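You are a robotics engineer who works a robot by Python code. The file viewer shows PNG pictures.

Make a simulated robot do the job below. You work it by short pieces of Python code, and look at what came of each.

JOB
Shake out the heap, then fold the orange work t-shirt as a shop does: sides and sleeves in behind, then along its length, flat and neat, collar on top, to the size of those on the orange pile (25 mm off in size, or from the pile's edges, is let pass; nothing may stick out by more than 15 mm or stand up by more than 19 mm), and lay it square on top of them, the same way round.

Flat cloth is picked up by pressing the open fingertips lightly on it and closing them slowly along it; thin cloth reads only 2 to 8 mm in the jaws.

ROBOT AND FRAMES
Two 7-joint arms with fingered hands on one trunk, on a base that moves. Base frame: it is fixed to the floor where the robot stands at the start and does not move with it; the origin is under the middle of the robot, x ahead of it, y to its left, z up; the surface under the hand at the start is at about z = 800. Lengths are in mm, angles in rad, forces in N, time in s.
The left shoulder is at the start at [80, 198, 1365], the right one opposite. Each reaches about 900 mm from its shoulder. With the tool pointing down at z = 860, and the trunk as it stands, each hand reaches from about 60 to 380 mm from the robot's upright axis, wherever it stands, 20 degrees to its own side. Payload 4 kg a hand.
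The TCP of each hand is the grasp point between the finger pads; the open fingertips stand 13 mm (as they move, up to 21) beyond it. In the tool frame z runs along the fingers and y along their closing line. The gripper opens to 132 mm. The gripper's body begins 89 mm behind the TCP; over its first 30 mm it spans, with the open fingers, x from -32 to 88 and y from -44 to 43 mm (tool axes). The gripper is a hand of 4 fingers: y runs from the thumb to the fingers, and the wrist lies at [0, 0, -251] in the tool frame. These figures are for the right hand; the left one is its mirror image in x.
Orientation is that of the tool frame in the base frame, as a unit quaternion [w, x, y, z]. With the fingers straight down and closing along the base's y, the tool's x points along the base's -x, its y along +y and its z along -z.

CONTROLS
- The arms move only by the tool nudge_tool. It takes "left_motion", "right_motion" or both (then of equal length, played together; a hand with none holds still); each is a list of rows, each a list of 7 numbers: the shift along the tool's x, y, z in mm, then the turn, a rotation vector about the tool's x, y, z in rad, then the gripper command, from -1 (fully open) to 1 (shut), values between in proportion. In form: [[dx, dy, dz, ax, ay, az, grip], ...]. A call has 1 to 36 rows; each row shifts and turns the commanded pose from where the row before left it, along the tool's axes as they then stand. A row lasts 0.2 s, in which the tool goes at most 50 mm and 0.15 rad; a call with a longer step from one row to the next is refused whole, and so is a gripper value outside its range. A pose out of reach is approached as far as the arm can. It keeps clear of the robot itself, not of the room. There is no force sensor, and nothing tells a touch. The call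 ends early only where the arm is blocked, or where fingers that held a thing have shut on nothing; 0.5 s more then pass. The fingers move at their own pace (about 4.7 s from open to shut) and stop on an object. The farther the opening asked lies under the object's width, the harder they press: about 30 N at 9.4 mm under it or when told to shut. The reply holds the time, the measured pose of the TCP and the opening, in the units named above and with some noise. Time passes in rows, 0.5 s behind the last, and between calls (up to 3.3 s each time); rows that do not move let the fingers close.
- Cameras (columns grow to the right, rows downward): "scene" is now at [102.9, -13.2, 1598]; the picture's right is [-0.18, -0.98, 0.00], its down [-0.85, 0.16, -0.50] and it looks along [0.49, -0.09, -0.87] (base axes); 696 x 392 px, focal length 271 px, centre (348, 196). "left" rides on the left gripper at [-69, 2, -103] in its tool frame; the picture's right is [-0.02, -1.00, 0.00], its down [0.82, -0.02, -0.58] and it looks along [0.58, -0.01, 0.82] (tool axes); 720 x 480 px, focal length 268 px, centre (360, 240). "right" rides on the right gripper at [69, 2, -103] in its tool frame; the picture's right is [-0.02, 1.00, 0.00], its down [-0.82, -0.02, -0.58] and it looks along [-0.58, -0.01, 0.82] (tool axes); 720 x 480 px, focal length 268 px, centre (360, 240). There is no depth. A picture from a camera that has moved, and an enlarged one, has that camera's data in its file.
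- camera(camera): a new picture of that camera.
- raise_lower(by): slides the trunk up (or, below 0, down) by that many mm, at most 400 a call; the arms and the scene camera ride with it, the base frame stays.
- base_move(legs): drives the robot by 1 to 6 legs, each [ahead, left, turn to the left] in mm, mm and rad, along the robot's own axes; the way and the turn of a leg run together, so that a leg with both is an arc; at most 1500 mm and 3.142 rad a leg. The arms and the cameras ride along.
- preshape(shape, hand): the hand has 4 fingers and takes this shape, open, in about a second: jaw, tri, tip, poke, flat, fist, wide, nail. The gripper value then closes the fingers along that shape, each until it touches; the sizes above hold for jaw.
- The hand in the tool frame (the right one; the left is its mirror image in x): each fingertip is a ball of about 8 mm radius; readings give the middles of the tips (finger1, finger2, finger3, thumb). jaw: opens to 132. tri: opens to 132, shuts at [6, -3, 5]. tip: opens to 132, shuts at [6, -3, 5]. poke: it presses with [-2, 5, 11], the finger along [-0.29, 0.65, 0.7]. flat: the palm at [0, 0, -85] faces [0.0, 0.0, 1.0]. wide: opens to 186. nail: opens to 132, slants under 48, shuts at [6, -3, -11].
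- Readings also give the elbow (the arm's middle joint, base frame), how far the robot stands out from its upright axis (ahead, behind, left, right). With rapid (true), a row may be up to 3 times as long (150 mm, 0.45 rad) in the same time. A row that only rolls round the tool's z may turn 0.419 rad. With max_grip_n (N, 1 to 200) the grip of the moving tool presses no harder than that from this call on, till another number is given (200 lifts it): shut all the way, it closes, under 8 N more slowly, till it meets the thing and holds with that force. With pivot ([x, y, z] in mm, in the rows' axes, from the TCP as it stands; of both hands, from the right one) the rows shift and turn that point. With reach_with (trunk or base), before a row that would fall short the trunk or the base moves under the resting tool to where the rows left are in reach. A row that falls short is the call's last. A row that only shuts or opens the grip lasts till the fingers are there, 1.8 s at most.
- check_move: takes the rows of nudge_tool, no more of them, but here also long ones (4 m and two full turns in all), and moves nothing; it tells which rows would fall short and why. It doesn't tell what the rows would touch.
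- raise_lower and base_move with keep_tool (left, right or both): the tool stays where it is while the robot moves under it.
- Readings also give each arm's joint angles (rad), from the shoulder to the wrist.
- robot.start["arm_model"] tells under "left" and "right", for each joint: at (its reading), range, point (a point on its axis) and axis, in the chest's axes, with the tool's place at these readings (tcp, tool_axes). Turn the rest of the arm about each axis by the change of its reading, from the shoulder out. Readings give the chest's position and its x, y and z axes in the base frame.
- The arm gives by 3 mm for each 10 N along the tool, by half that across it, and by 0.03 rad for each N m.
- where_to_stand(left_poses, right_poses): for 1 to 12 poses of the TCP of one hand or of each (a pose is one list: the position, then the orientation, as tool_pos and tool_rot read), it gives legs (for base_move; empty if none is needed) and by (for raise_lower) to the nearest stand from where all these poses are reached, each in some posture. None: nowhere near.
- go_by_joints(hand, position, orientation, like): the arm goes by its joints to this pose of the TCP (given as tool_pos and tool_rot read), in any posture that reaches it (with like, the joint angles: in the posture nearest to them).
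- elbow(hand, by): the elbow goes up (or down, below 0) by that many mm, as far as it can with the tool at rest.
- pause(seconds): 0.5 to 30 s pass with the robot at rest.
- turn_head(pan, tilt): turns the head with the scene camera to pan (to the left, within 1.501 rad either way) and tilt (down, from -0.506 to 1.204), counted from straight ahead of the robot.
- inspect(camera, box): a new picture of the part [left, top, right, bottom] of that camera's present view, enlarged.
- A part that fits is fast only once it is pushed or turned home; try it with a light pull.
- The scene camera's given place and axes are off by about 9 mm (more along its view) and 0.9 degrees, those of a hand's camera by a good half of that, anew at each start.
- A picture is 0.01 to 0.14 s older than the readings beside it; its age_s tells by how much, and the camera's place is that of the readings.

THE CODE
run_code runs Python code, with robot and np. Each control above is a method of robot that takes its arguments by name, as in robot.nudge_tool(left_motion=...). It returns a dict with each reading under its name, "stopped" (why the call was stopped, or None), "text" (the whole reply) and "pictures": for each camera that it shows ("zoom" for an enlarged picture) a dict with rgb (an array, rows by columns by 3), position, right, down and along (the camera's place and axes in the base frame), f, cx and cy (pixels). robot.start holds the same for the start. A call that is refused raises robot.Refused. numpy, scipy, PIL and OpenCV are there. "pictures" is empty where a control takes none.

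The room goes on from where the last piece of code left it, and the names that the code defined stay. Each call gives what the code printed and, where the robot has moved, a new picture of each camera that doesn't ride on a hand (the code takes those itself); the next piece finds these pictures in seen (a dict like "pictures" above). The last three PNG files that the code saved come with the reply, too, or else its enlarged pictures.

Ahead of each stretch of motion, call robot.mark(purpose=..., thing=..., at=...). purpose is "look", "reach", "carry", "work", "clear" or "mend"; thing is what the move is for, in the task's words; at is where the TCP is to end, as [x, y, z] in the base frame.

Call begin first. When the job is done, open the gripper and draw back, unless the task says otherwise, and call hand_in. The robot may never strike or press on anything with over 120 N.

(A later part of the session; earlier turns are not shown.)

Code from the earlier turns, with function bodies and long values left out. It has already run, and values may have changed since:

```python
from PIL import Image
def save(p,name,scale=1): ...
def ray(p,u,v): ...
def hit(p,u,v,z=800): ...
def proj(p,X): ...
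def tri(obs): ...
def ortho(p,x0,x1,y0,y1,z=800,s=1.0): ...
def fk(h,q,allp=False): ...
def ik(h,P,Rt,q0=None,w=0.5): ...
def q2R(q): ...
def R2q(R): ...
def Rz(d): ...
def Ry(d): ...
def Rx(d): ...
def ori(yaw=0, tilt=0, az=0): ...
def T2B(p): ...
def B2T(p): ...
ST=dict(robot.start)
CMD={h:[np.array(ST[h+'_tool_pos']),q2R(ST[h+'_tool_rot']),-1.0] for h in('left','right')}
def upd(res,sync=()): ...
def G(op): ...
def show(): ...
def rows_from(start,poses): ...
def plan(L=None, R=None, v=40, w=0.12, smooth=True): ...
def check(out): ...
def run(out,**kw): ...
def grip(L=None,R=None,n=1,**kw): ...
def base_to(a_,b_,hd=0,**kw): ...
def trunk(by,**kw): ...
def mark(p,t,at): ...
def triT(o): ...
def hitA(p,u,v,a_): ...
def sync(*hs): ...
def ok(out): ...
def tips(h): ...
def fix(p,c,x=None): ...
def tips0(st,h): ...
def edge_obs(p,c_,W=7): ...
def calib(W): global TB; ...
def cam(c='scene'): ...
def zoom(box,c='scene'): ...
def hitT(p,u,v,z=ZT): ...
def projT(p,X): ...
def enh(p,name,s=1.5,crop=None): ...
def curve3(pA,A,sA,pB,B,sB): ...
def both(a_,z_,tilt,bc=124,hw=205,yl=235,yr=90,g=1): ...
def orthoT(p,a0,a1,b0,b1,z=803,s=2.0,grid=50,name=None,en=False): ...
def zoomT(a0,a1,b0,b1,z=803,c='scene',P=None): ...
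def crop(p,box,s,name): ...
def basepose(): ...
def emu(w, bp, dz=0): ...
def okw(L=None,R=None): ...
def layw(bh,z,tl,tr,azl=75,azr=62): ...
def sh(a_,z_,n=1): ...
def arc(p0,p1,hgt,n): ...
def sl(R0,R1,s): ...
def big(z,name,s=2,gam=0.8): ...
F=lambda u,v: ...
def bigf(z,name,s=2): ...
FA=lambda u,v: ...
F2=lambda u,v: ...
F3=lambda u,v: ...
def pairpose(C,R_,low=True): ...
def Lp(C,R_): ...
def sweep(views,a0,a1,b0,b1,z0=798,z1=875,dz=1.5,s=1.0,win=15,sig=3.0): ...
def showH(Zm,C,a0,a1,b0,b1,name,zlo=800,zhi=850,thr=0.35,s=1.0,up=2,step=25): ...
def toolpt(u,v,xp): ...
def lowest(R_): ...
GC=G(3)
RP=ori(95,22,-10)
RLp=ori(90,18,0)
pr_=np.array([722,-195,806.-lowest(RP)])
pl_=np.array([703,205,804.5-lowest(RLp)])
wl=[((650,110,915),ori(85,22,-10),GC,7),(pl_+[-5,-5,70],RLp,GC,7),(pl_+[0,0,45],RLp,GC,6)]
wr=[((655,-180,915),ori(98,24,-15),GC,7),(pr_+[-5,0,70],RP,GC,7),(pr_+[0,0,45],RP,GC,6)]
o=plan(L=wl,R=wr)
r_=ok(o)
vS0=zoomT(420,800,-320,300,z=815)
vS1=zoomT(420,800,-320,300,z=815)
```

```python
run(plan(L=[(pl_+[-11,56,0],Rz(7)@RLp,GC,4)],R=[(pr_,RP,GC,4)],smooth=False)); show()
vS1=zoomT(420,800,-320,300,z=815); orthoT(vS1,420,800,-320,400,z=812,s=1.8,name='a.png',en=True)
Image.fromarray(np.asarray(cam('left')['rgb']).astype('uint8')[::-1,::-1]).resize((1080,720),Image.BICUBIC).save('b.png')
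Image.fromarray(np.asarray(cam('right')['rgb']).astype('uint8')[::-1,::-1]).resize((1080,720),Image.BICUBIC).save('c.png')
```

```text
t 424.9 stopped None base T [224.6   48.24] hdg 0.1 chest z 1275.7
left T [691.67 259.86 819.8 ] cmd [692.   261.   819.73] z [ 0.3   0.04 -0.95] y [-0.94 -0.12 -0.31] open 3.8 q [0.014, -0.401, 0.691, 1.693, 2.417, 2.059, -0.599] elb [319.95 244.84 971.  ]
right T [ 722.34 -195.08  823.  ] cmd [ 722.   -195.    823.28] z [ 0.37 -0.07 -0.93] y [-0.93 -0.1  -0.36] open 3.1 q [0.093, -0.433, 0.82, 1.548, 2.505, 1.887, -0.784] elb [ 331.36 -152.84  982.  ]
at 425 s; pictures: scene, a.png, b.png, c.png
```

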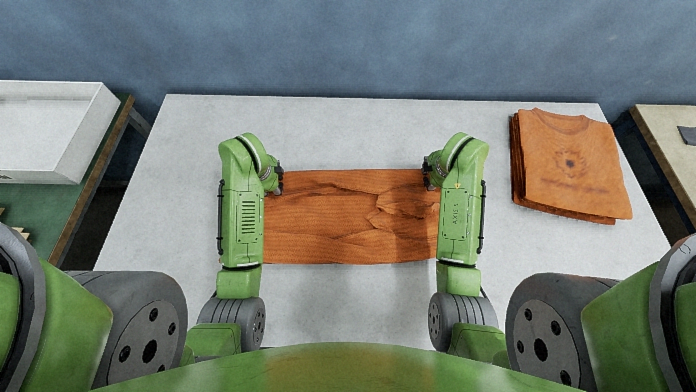

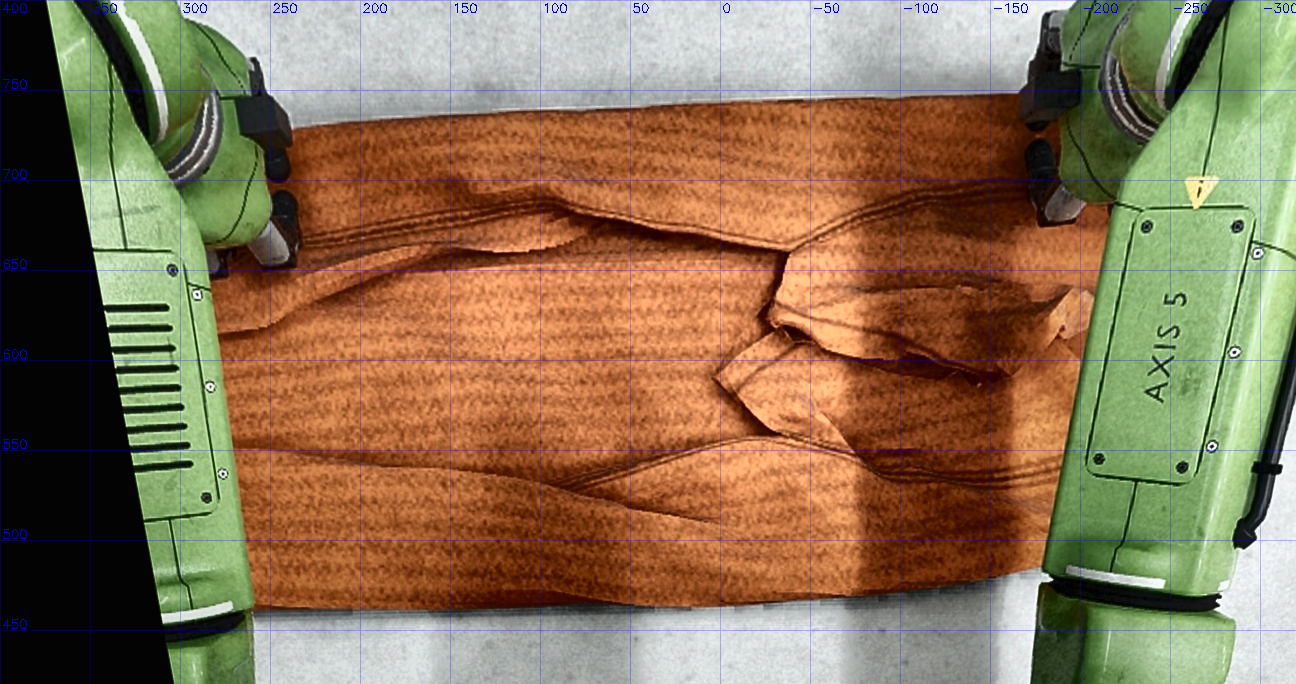

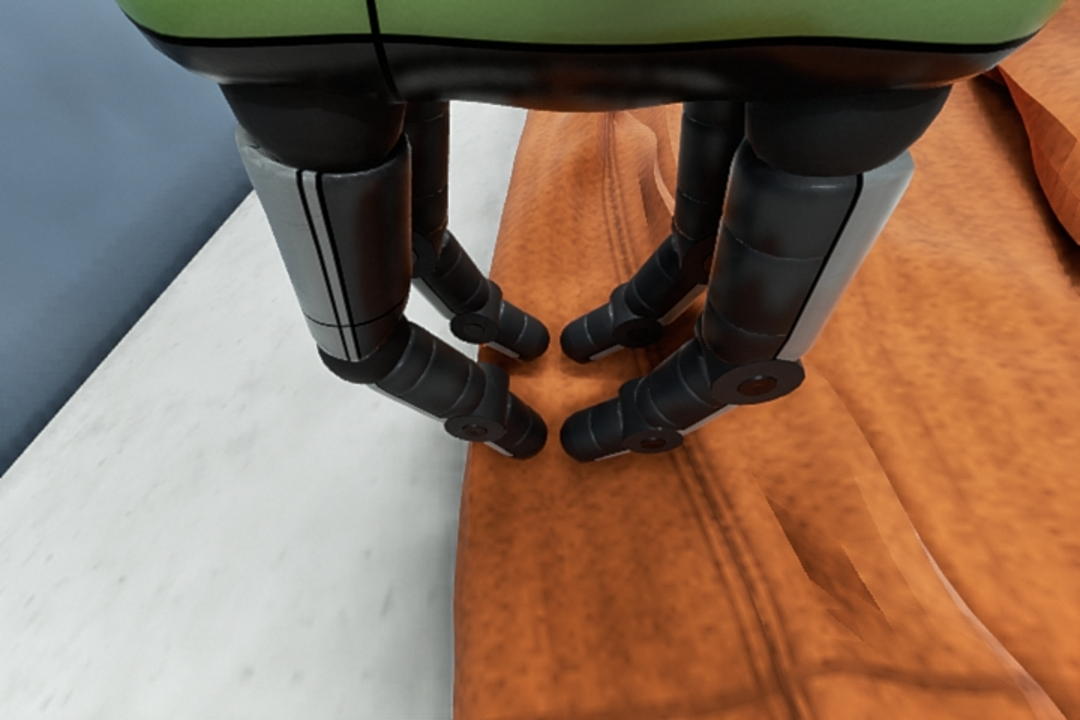

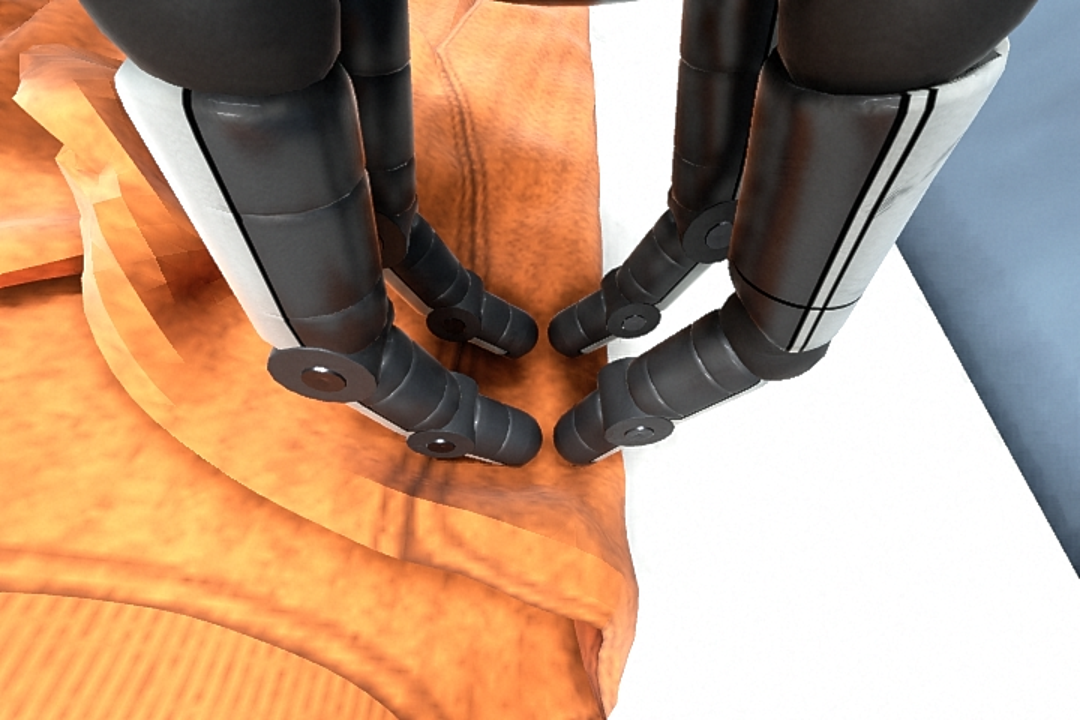

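```python
RPr=ori(95,46,5); RPl=ori(62,46,-28)
qr=np.array([643,-152,806.-lowest(RPr)]); ql=np.array([645,-72,806.-lowest(RPl)]); print(qr,ql)
mark('work','far sleeve of the t-shirt, pressing it flat',qr)
wl=[(pl_+[-11,56,45],Rz(7)@RLp,GC,2),((660,100,900),ori(75,35,-15),GC,5),(ql+[0,15,62],RPl,GC,5),(ql+[0,0,35],RPl,GC,2)]
wr=[(pr_+[0,0,45],RP,GC,2),((690,-185,895),ori(95,35,0),GC,5),(qr+[0,-8,62],RPr,GC,5),(qr+[0,0,35],RPr,GC,2)]
print(ok(plan(L=wl+[(ql,RPl,GC,3)],R=wr+[(qr,RPr,GC,3)])))
```

```text
[ 643.   -152.    825.29] [645.   -72.   825.29]
(False, "right hand would fall short: row 11, 12, 13, 14, 15, 16, 17 (row 11: the arm would meet the robot's body; short by 8.0 mm and 0.035 rad; the last pose")
at 425 s; pictures: scene
```

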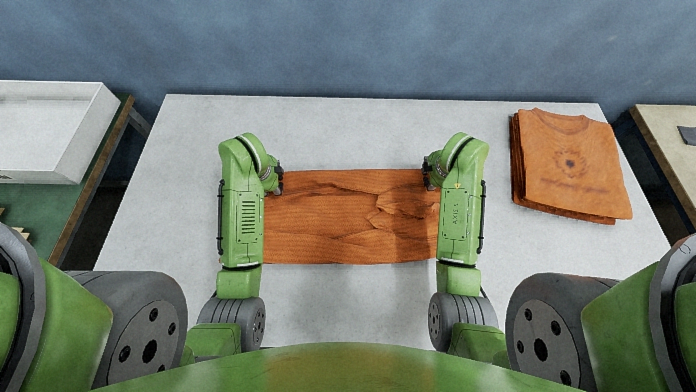

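```python
RPr=ori(70,44,-20)
qr=np.array([640,-165,806.-lowest(RPr)]); print(qr)
wr=[(pr_+[0,0,45],RP,GC,2),((680,-185,892),ori(82,35,-15),GC,3),(qr+[3,-3,58],RPr,GC,3),(qr,RPr,GC,4)]
wl=[(pl_+[-11,56,45],Rz(7)@RLp,GC,2),(None,None,GC,3),(None,None,GC,3),(None,None,GC,4)]
o=plan(L=wl,R=wr); r_=ok(o); print(r_)
if r_[0]:
    run(o); show(); Image.fromarray(np.asarray(cam('right')['rgb']).astype('uint8')[::-1,::-1]).resize((1080,720),Image.BICUBIC).save('a.png')
    run(plan(R=[(qr+[0,0,25],RPr,GC,2),(qr+[0,30,55],RPr,GC,2)])); show()
    Image.fromarray(np.asarray(cam('right')['rgb']).astype('uint8')[::-1,::-1]).resize((1080,720),Image.BICUBIC).save('b.png')
    vS=zoomT(440,780,-310,100,z=815); orthoT(vS,440,780,-310,100,z=815,s=2.5,name='c.png',en=True)
```

```text
[ 640.  -165.   824.5]
(True, '')
t 428.3 stopped None base T [224.6   48.24] hdg 0.1 chest z 1275.8
left T [691.16 260.42 863.9 ] cmd [692.   261.   864.73] z [ 0.31  0.04 -0.95] y [-0.94 -0.12 -0.31] open 3.8 q [0.016, -0.421, 0.813, 1.703, 2.309, 2.238, -0.709] elb [332.6  245.04 981.  ]
right T [ 639.88 -164.58  825.2 ] cmd [ 640.  -165.   824.5] z [ 0.65 -0.23 -0.72] y [-0.68  0.24 -0.69] open 2.8 q [-0.25, -0.777, 0.49, 2.046, 2.321, 1.33, 0.286] elb [ 178.77 -183.11  985.  ]
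t 429.8 stopped None base T [224.6   48.24] hdg 0.1 chest z 1275.7
left T [691.57 260.45 863.7 ] cmd [692.   261.   864.73] z [ 0.31  0.04 -0.95] y [-0.94 -0.12 -0.31] open 3.8 q [0.016, -0.421, 0.813, 1.703, 2.309, 2.238, -0.709] elb [332.6  245.04 981.  ]
right T [ 640.7  -134.62  879.5 ] cmd [ 640.  -135.   879.5] z [ 0.65 -0.24 -0.72] y [-0.68  0.25 -0.69] open 2.8 q [-0.412, -0.787, 0.621, 2.101, 2.142, 1.627, 0.239] elb [ 204.27 -195.35  986.  ]
at 430 s; pictures: scene, a.png, b.png, c.png
```

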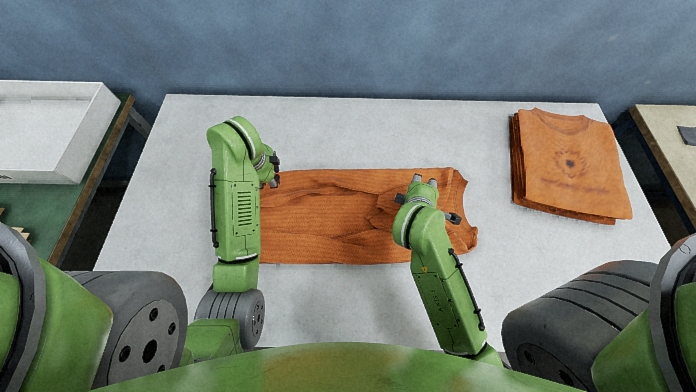

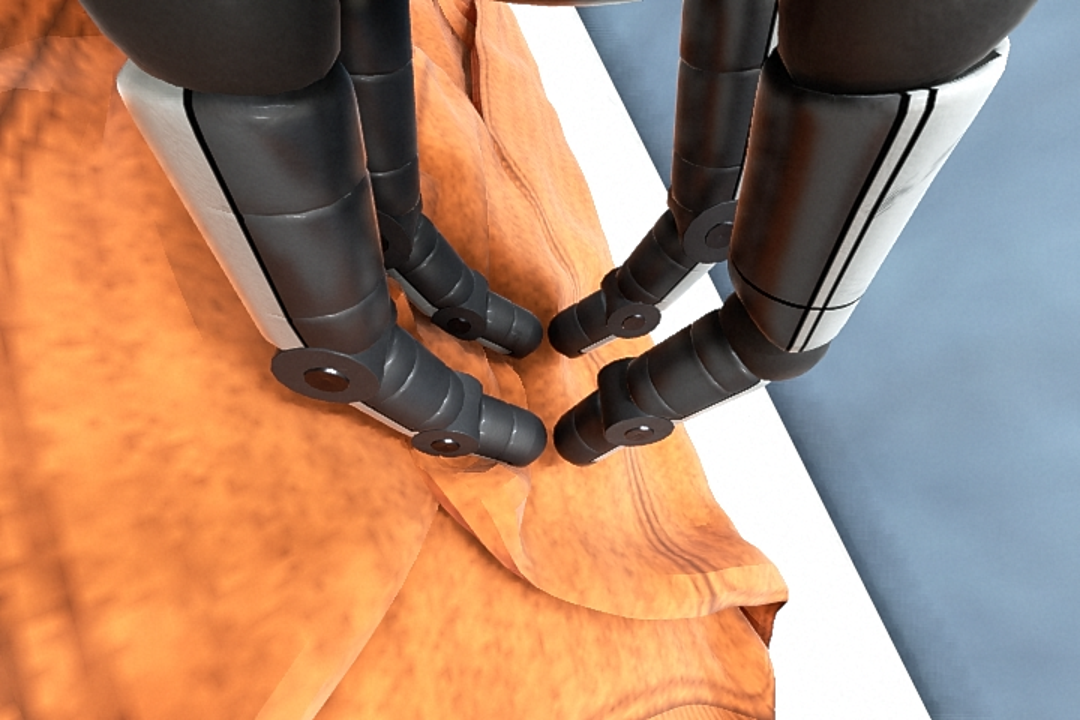

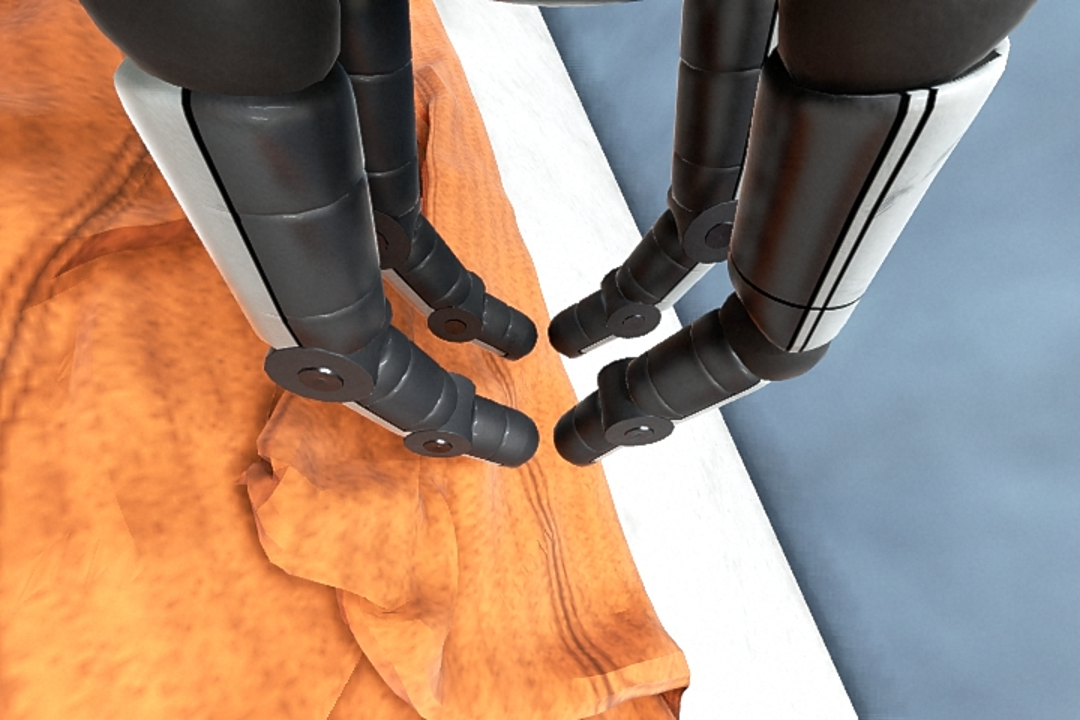

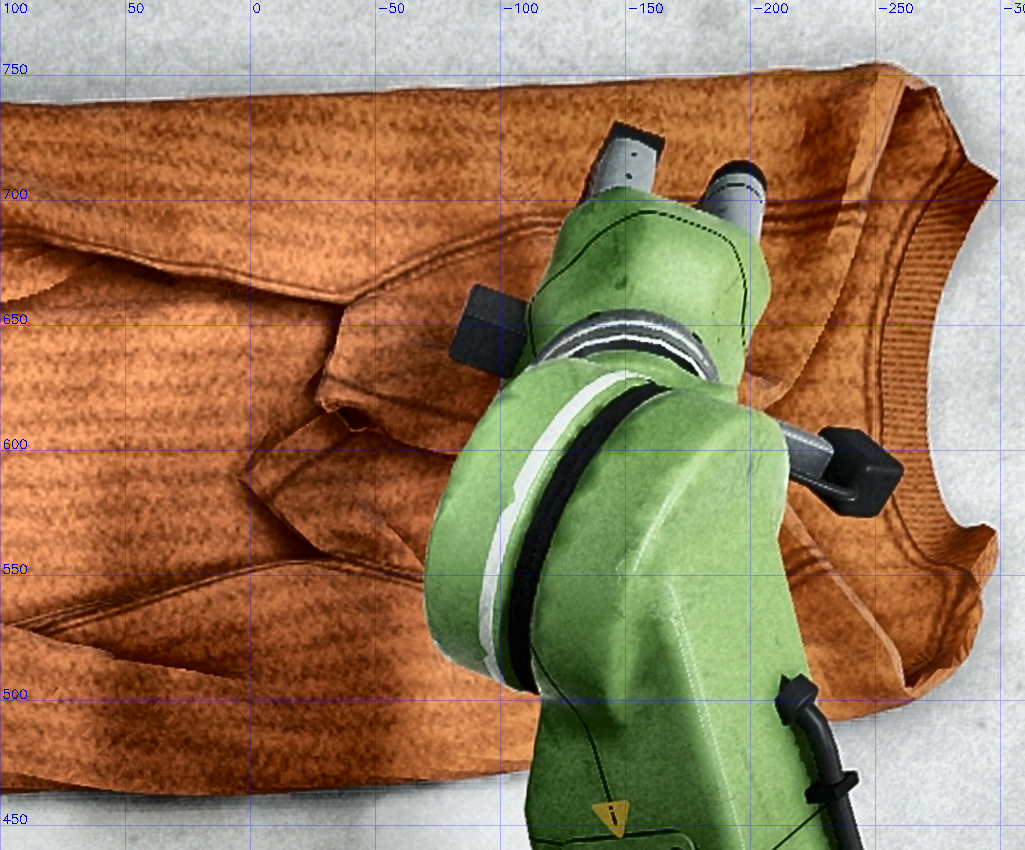

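```python
vR1=zoom([300,0,720,280],'right')
q2=np.array([643,-92,qr[2]])
run(plan(R=[(q2+[0,0,52],RPr,GC,2)])); 
vR2=zoom([300,0,720,280],'right'); vS2=zoomT(560,780,-310,-130,z=815)
Zm,C=sweep([vR1,vR2],540,760,-290,-100,s=1.5,win=11); showH(Zm,C,540,760,-290,-100,'a.png',s=1.5,up=3,thr=0.4,step=15)
Zm,C=sweep([vR2,vS2],540,780,-310,-100,s=1.5,win=11); showH(Zm,C,540,780,-310,-100,'b.png',s=1.5,up=3,thr=0.3,step=15)
```

```text
at 431 s; pictures: scene, a.png, b.png
```

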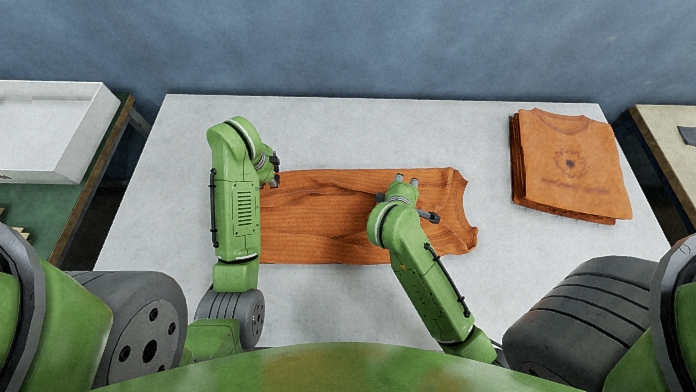

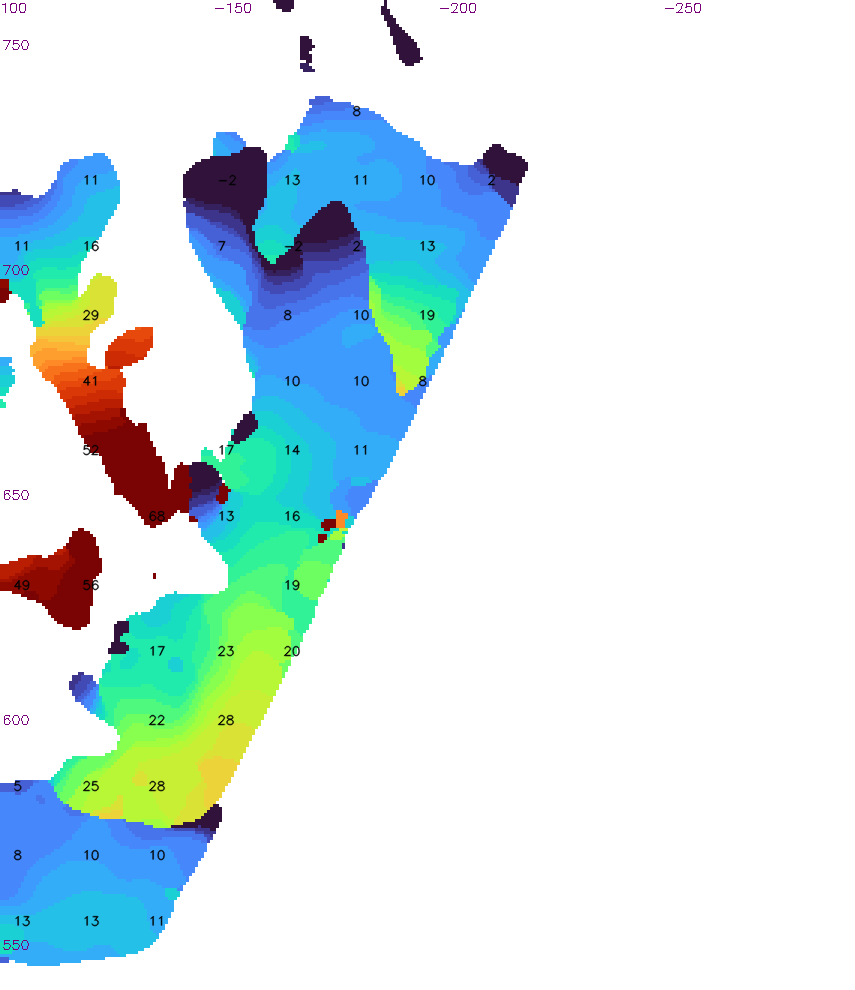

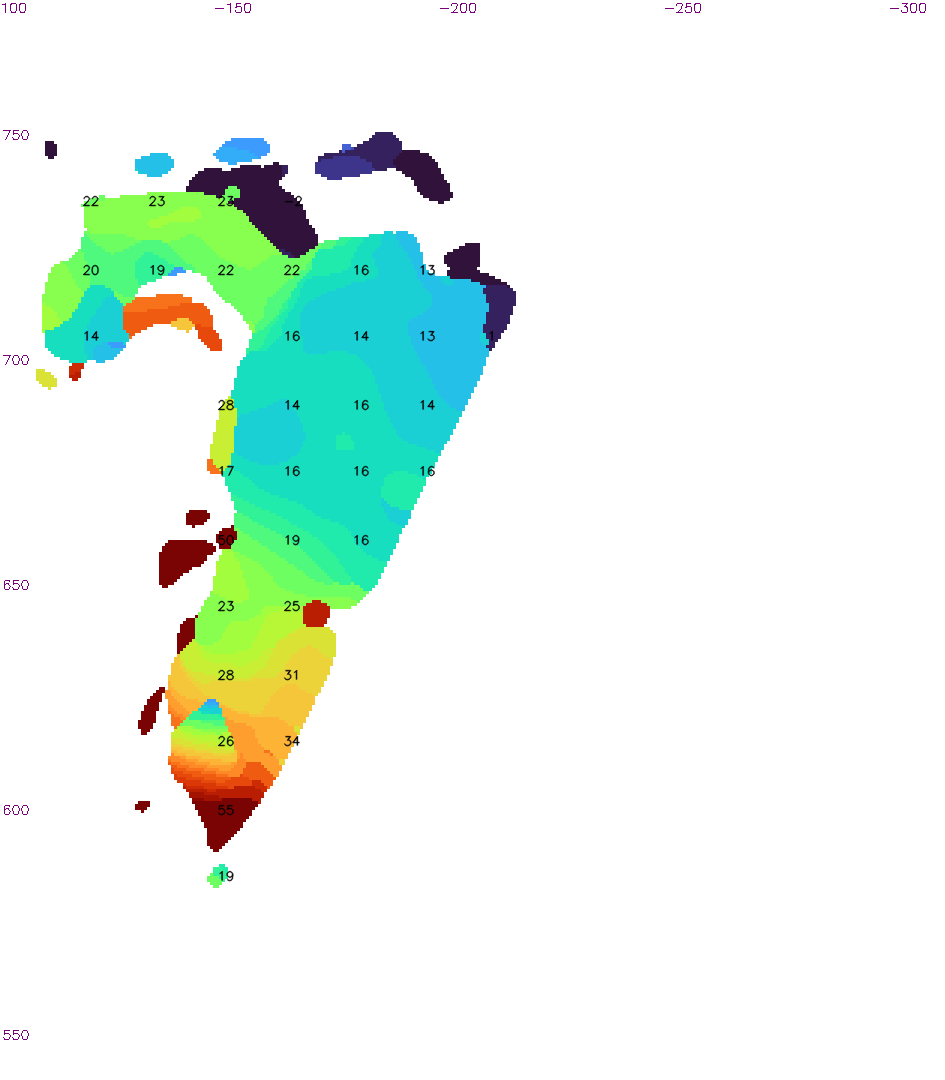

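```python
q2=np.array([640,-104,qr[2]]); q3=np.array([650,-55,qr[2]])
wr=[(q2+[0,0,25],RPr,GC,1),(q2,RPr,GC,2),(q2,RPr,GC,1),(q2+[2,8,24],RPr,GC,2),(q3+[-2,-8,26],RPr,GC,2),(q3,RPr,GC,2),(q3,RPr,GC,1),(q3+[0,0,25],RPr,GC,2),(q3+[5,25,70],RPr,GC,2)]
o=plan(R=wr,smooth=False); r_=ok(o); print(r_)
if r_[0]: run(o)
show()
vS=zoomT(420,780,-320,420,z=812); orthoT(vS,420,780,-320,420,z=812,s=1.8,name='a.png',en=True)
vL=cam('left'); Image.fromarray(np.asarray(vL['rgb']).astype('uint8')[::-1,::-1]).resize((1080,720),Image.BICUBIC).save('b.png')
Image.fromarray(np.asarray(cam('right')['rgb']).astype('uint8')[::-1,::-1]).resize((1080,720),Image.BICUBIC).save('c.png')
```

```text
(True, '')
t 434.1 stopped None base T [224.6   48.24] hdg 0.1 chest z 1275.7
left T [691.84 260.87 863.4 ] cmd [692.   261.   864.73] z [ 0.3   0.04 -0.95] y [-0.94 -0.12 -0.31] open 3.8 q [0.016, -0.421, 0.813, 1.703, 2.309, 2.238, -0.709] elb [332.6  245.04 981.  ]
right T [656.03 -29.5  894.  ] cmd [655.  -30.  894.5] z [ 0.65 -0.24 -0.72] y [-0.68  0.25 -0.69] open 3.1 q [-0.764, -0.574, 0.721, 1.88, 1.817, 1.977, 0.293] elb [ 282.96 -171.96  974.  ]
at 434 s; pictures: scene, a.png, b.png, c.png
```

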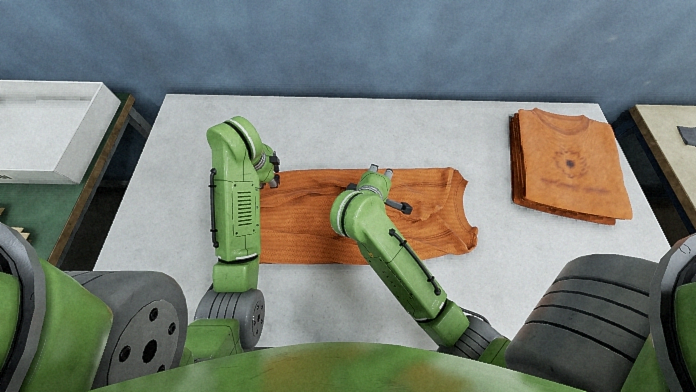

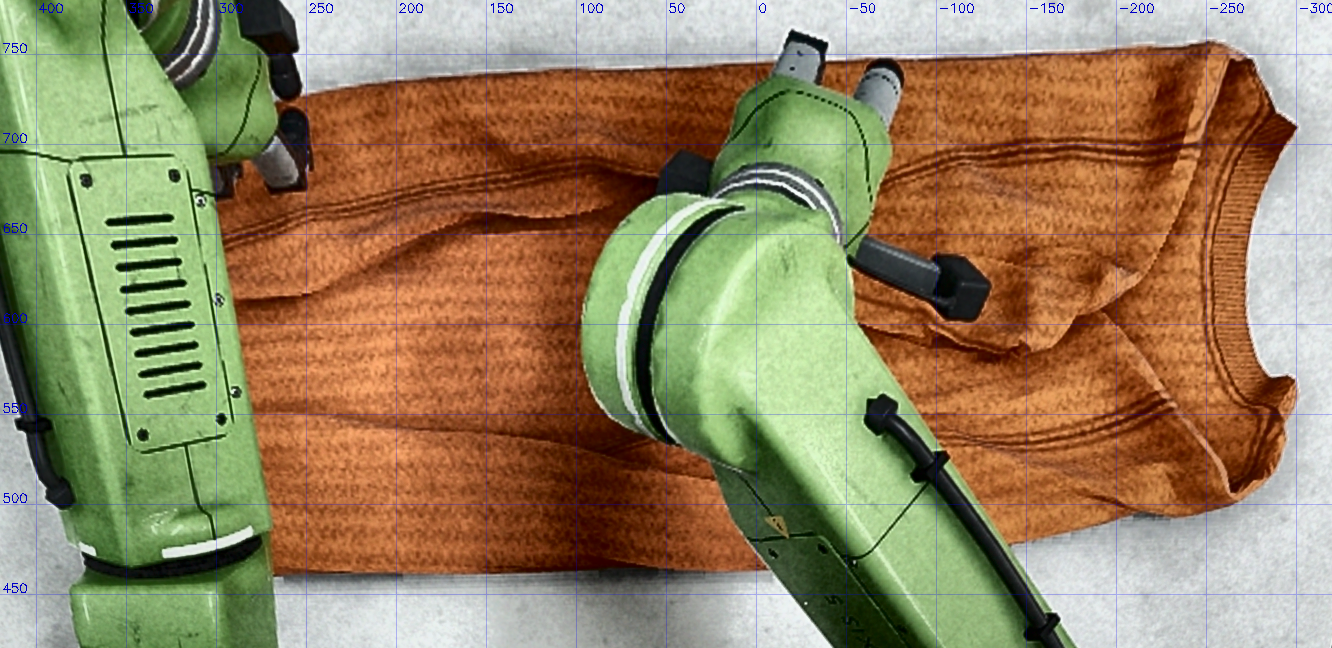

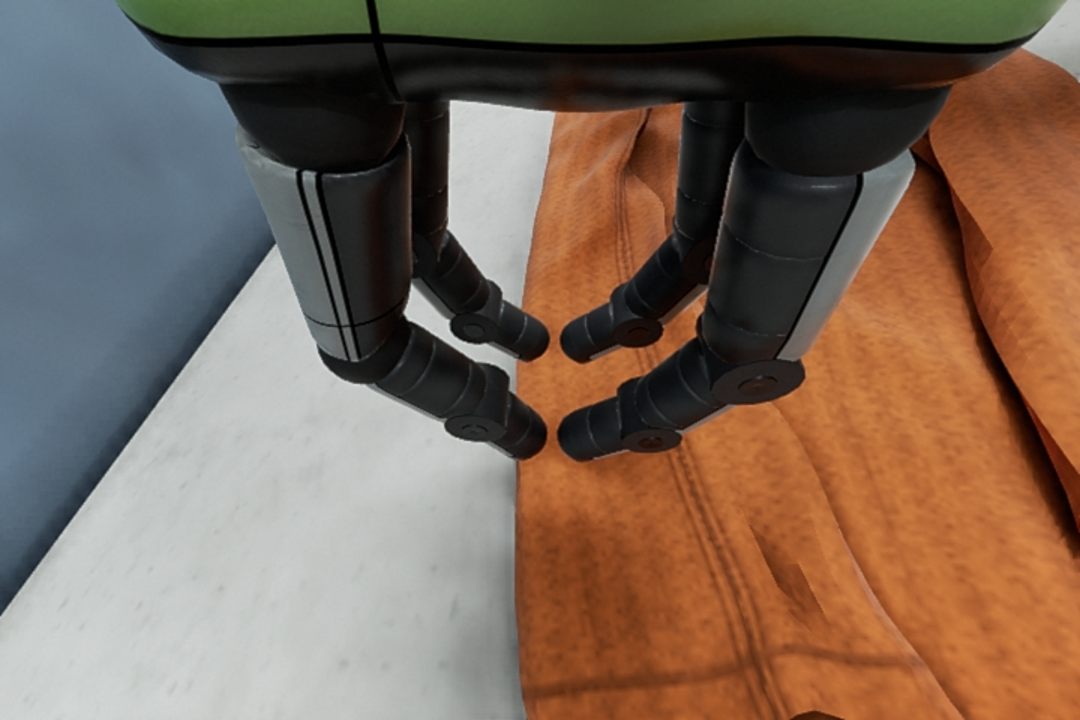

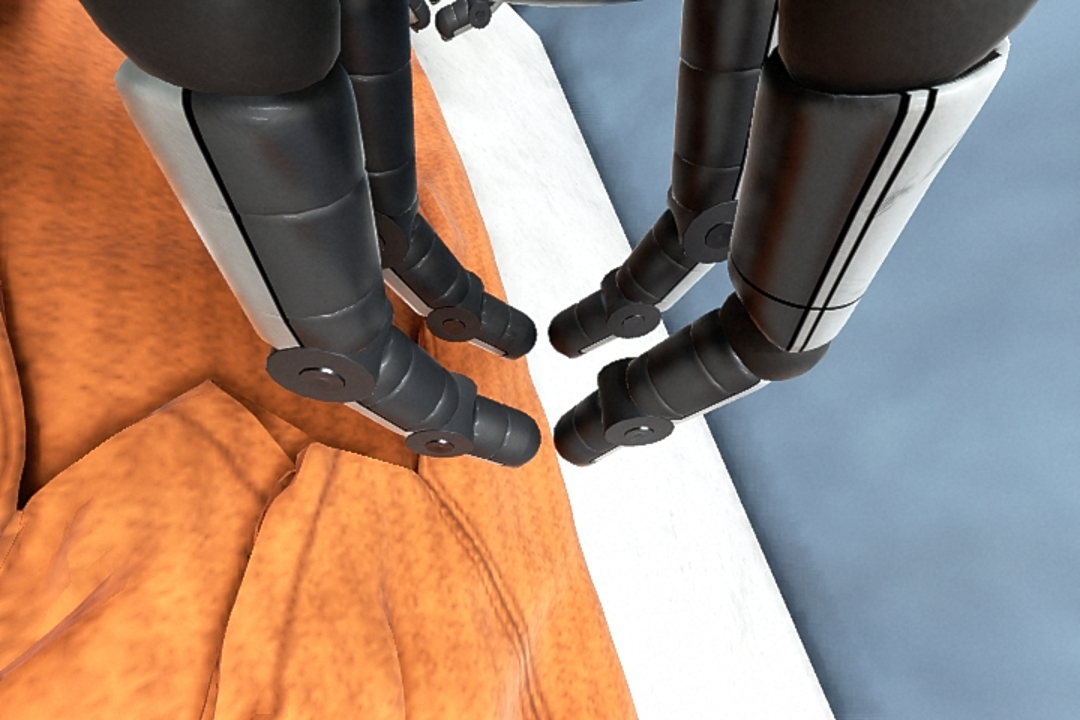

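```python
import inspect as _i
show()
p=cam('scene')
orthoT(p,280,1040,-820,690,803,1.0,50,'o.png')
```

```text
t 434.1 stopped None base T [224.6   48.24] hdg 0.1 chest z 1275.7
left T [691.84 260.87 863.4 ] cmd [692.   261.   864.73] z [ 0.3   0.04 -0.95] y [-0.94 -0.12 -0.31] open 3.8 q [0.016, -0.421, 0.813, 1.703, 2.309, 2.238, -0.709] elb [332.6  245.04 981.  ]
right T [656.03 -29.5  894.  ] cmd [655.  -30.  894.5] z [ 0.65 -0.24 -0.72] y [-0.68  0.25 -0.69] open 3.1 q [-0.764, -0.574, 0.721, 1.88, 1.817, 1.977, 0.293] elb [ 282.96 -171.96  974.  ]
at 434 s; pictures: o.png
```

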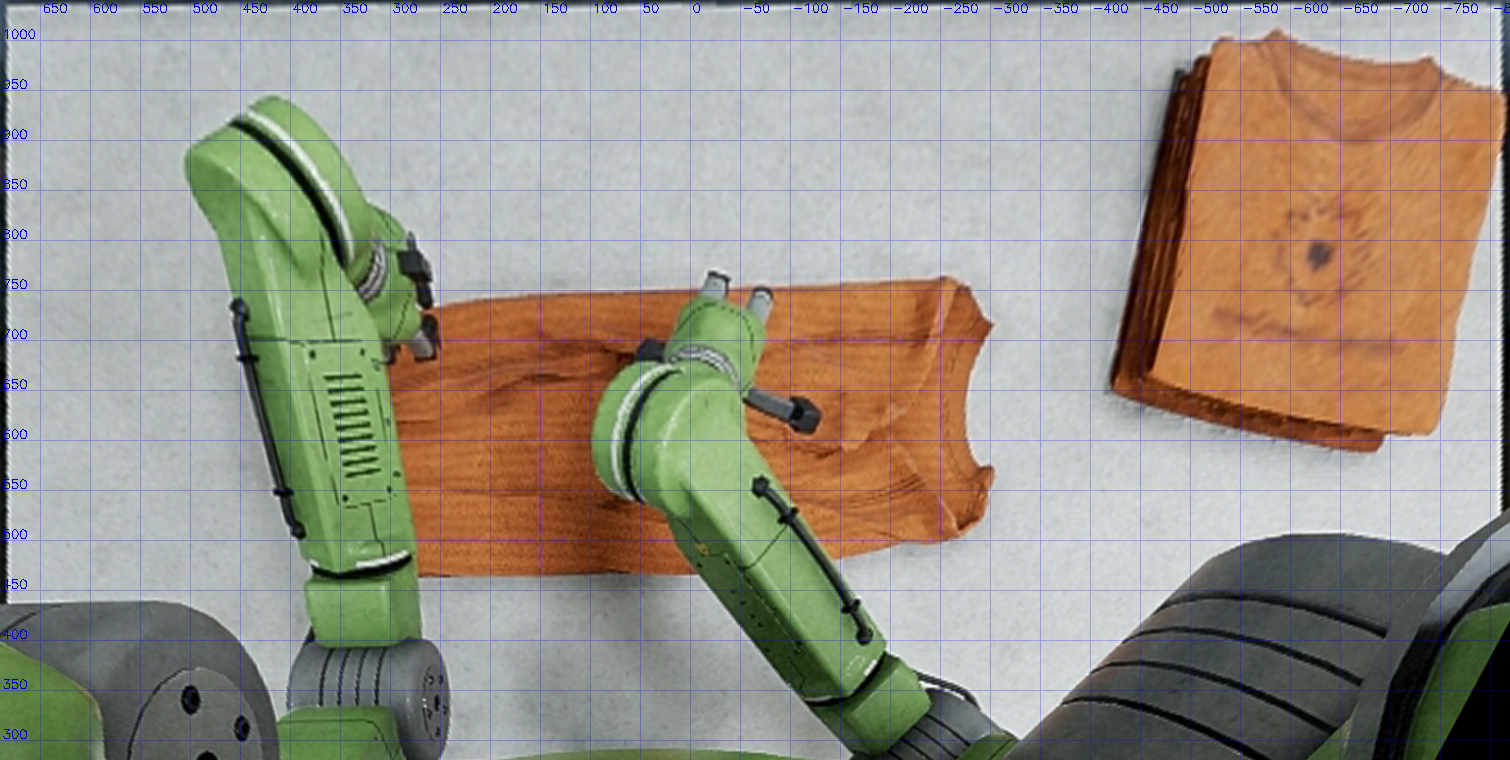

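```python
pl=cam('left'); pr=cam('right')
enh(pl,'l.png',2); enh(pr,'r.png',2)
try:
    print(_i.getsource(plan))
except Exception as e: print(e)
import dis
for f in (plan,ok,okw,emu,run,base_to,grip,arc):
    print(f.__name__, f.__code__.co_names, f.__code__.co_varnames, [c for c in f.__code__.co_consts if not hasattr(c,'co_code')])
```

```text
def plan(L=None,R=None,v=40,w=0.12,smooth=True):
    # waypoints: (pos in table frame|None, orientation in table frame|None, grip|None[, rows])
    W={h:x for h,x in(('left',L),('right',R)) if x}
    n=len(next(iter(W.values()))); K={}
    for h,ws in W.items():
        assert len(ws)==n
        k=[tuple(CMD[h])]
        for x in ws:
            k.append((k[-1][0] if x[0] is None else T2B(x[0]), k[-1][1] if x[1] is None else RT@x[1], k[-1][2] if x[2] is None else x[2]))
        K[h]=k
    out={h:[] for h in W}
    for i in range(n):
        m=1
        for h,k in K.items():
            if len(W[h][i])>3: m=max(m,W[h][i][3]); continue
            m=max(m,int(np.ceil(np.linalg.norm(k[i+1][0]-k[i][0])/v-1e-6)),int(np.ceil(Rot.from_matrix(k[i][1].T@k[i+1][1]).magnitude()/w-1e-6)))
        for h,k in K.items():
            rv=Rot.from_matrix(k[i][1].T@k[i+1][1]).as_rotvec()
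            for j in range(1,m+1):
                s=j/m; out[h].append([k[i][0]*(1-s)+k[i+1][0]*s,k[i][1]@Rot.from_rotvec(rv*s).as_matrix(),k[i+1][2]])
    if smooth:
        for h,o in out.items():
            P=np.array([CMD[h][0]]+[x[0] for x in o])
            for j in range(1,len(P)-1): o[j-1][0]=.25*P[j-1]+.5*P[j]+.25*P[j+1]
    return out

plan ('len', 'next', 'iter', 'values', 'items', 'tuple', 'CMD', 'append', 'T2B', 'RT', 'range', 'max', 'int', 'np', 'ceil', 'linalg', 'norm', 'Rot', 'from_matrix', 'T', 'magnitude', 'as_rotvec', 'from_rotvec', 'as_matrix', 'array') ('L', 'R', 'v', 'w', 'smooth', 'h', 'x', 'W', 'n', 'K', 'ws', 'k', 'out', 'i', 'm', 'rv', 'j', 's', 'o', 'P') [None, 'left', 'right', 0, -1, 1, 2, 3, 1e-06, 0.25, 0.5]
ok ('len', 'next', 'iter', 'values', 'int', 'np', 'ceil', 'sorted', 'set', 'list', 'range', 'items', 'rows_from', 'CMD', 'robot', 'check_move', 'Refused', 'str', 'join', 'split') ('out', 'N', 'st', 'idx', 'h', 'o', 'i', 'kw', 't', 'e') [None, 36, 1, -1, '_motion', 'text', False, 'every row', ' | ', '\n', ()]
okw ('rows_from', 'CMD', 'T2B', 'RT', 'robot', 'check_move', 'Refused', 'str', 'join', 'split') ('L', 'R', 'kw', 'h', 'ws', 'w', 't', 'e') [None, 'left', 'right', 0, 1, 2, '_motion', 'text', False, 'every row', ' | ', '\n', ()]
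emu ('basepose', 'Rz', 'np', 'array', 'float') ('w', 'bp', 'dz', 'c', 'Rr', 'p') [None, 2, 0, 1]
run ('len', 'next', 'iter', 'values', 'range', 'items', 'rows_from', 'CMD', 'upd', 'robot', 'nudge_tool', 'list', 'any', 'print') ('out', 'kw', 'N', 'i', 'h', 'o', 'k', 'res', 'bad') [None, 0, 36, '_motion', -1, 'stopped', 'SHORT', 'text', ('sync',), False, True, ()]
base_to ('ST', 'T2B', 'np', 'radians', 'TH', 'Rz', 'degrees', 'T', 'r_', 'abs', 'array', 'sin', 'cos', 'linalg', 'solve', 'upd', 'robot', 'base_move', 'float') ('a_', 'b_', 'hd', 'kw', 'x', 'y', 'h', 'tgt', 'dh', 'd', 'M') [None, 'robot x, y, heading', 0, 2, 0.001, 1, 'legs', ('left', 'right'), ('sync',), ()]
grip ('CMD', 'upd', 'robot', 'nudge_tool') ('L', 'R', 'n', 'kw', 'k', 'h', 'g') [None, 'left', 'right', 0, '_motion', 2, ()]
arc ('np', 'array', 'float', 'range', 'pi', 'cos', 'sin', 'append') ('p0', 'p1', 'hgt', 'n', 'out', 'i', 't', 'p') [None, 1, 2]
at 434 s; pictures: l.png, r.png
```

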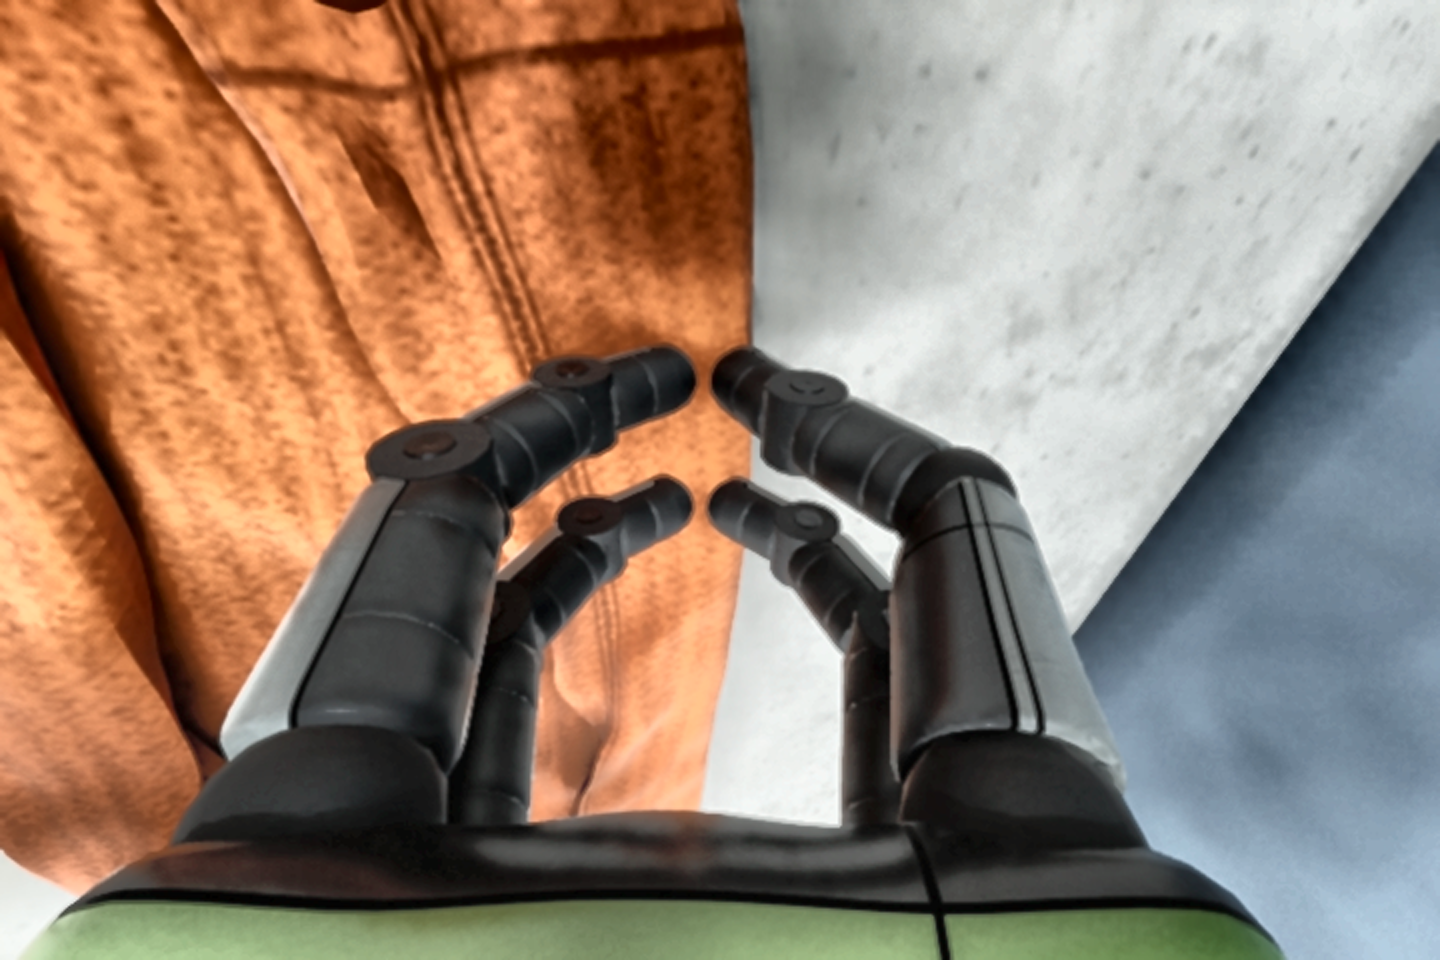

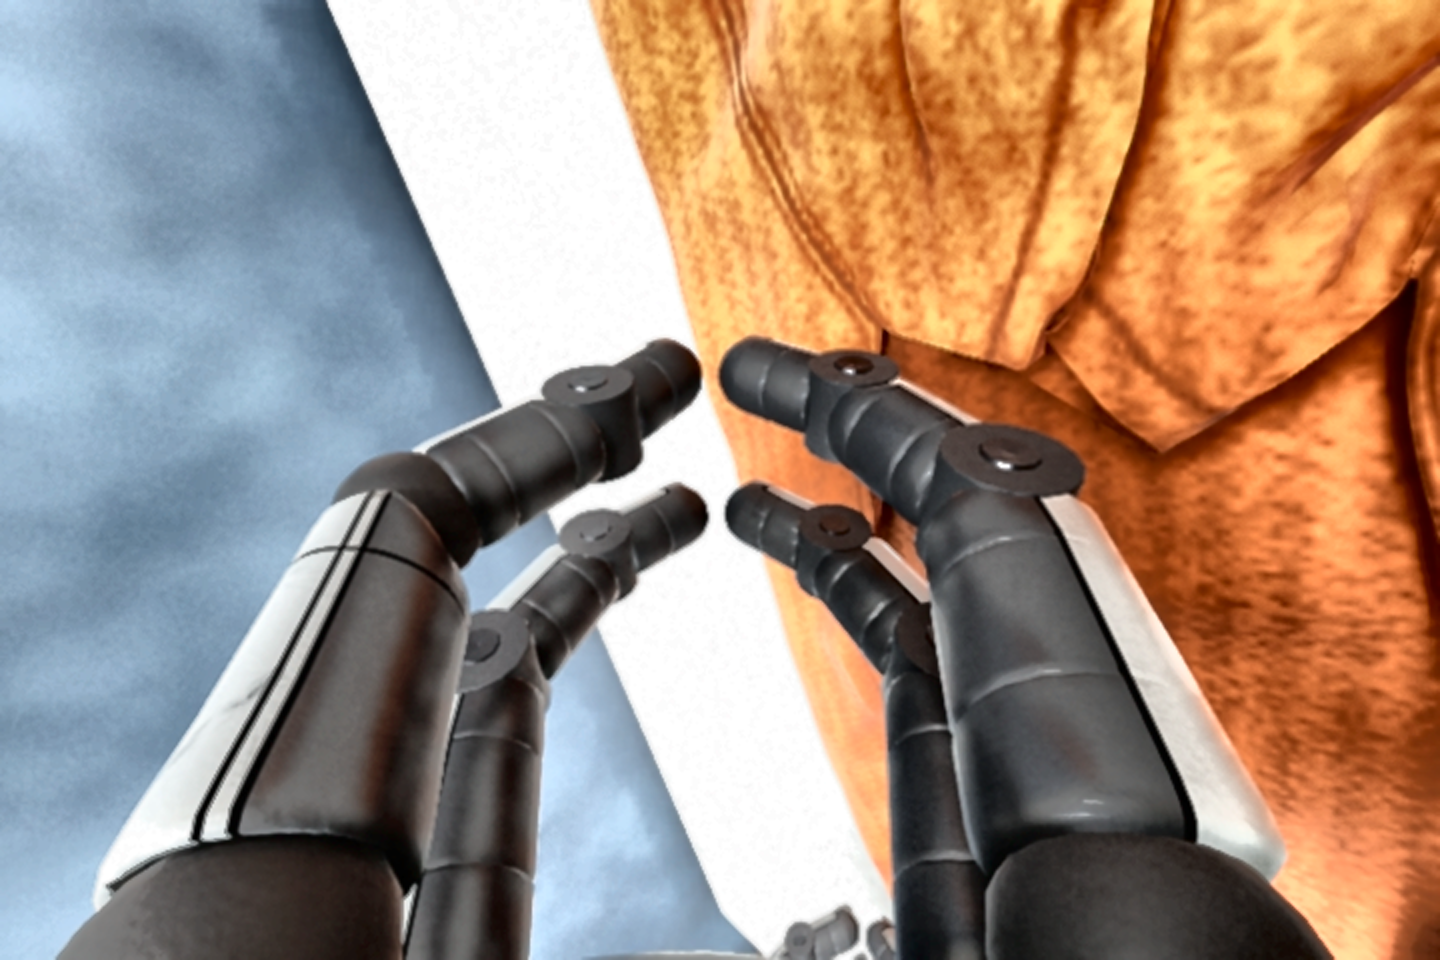

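```python
sync()
def tst(bp,Ls,Rs,dz=0):
    return okw(L=[emu(w,bp,dz) for w in Ls],R=[emu(w,bp,dz) for w in Rs])
g=G(60)
for bb in (10,50):
  for hd in (42,48):
    bp=(155,bb,hd)
    Ls=[((492,365,880),ori(180),g),((492,365,813),ori(180),g),((492,250,1030),ori(180,15,90),g),((492,bb+200,960),ori(180,35,90),g),((492,bb+140,840),ori(180,50,90),g)]
    Rs=[((698,375,880),ori(180),g),((698,375,813),ori(180),g),((698,250,1030),ori(180,15,90),g),((708,bb+200,960),ori(180,35,90),g),((712,bb+140,840),ori(180,50,90),g)]
    print(bp,tst(bp,Ls,Rs))
```

```text
(155, 10, 42) (False, 'left hand would fall short: row 3, 4, 5 (row 3: joint 3, 6 at its end (1 is at the shoulder); short by 42.0 mm and 0.035 rad; the last pose is in reach with the trunk mov | right hand would fall short: row 5 (row 5: joint 5 at its end (1 is at the shoulder); short by 105.0 mm and 0.209 rad; another posture of the arm reaches the last pose; w')
(155, 10, 48) (False, 'left hand would fall short: row 3, 5 (row 3: joint 3, 6 at its end (1 is at the shoulder); short by 20.0 mm and 0.017 rad; the last pose is in reach with the trunk moved  | right hand would fall short: row 5 (row 5: joint 5 at its end (1 is at the shoulder); short by 97.0 mm and 0.192 rad; another posture of the arm reaches the last pose; wi')
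(155, 50, 42) (False, 'left hand would fall short: row 3, 4, 5 (row 3: joint 3, 6 at its end (1 is at the shoulder); short by 50.0 mm and 0.052 rad; the last pose is in reach with the trunk mov | right hand would fall short: row 5 (row 5: joint 5 at its end (1 is at the shoulder); short by 105.0 mm and 0.209 rad; another posture of the arm reaches the last pose; w')
(155, 50, 48) (False, 'left hand would fall short: row 3, 5 (row 3: joint 3, 6 at its end (1 is at the shoulder); short by 28.0 mm and 0.035 rad; the last pose is in reach with the trunk moved  | right hand would fall short: row 5 (row 5: joint 5 at its end (1 is at the shoulder); short by 97.0 mm and 0.192 rad; another posture of the arm reaches the last pose; wi')
at 434 s; pictures: scene
```

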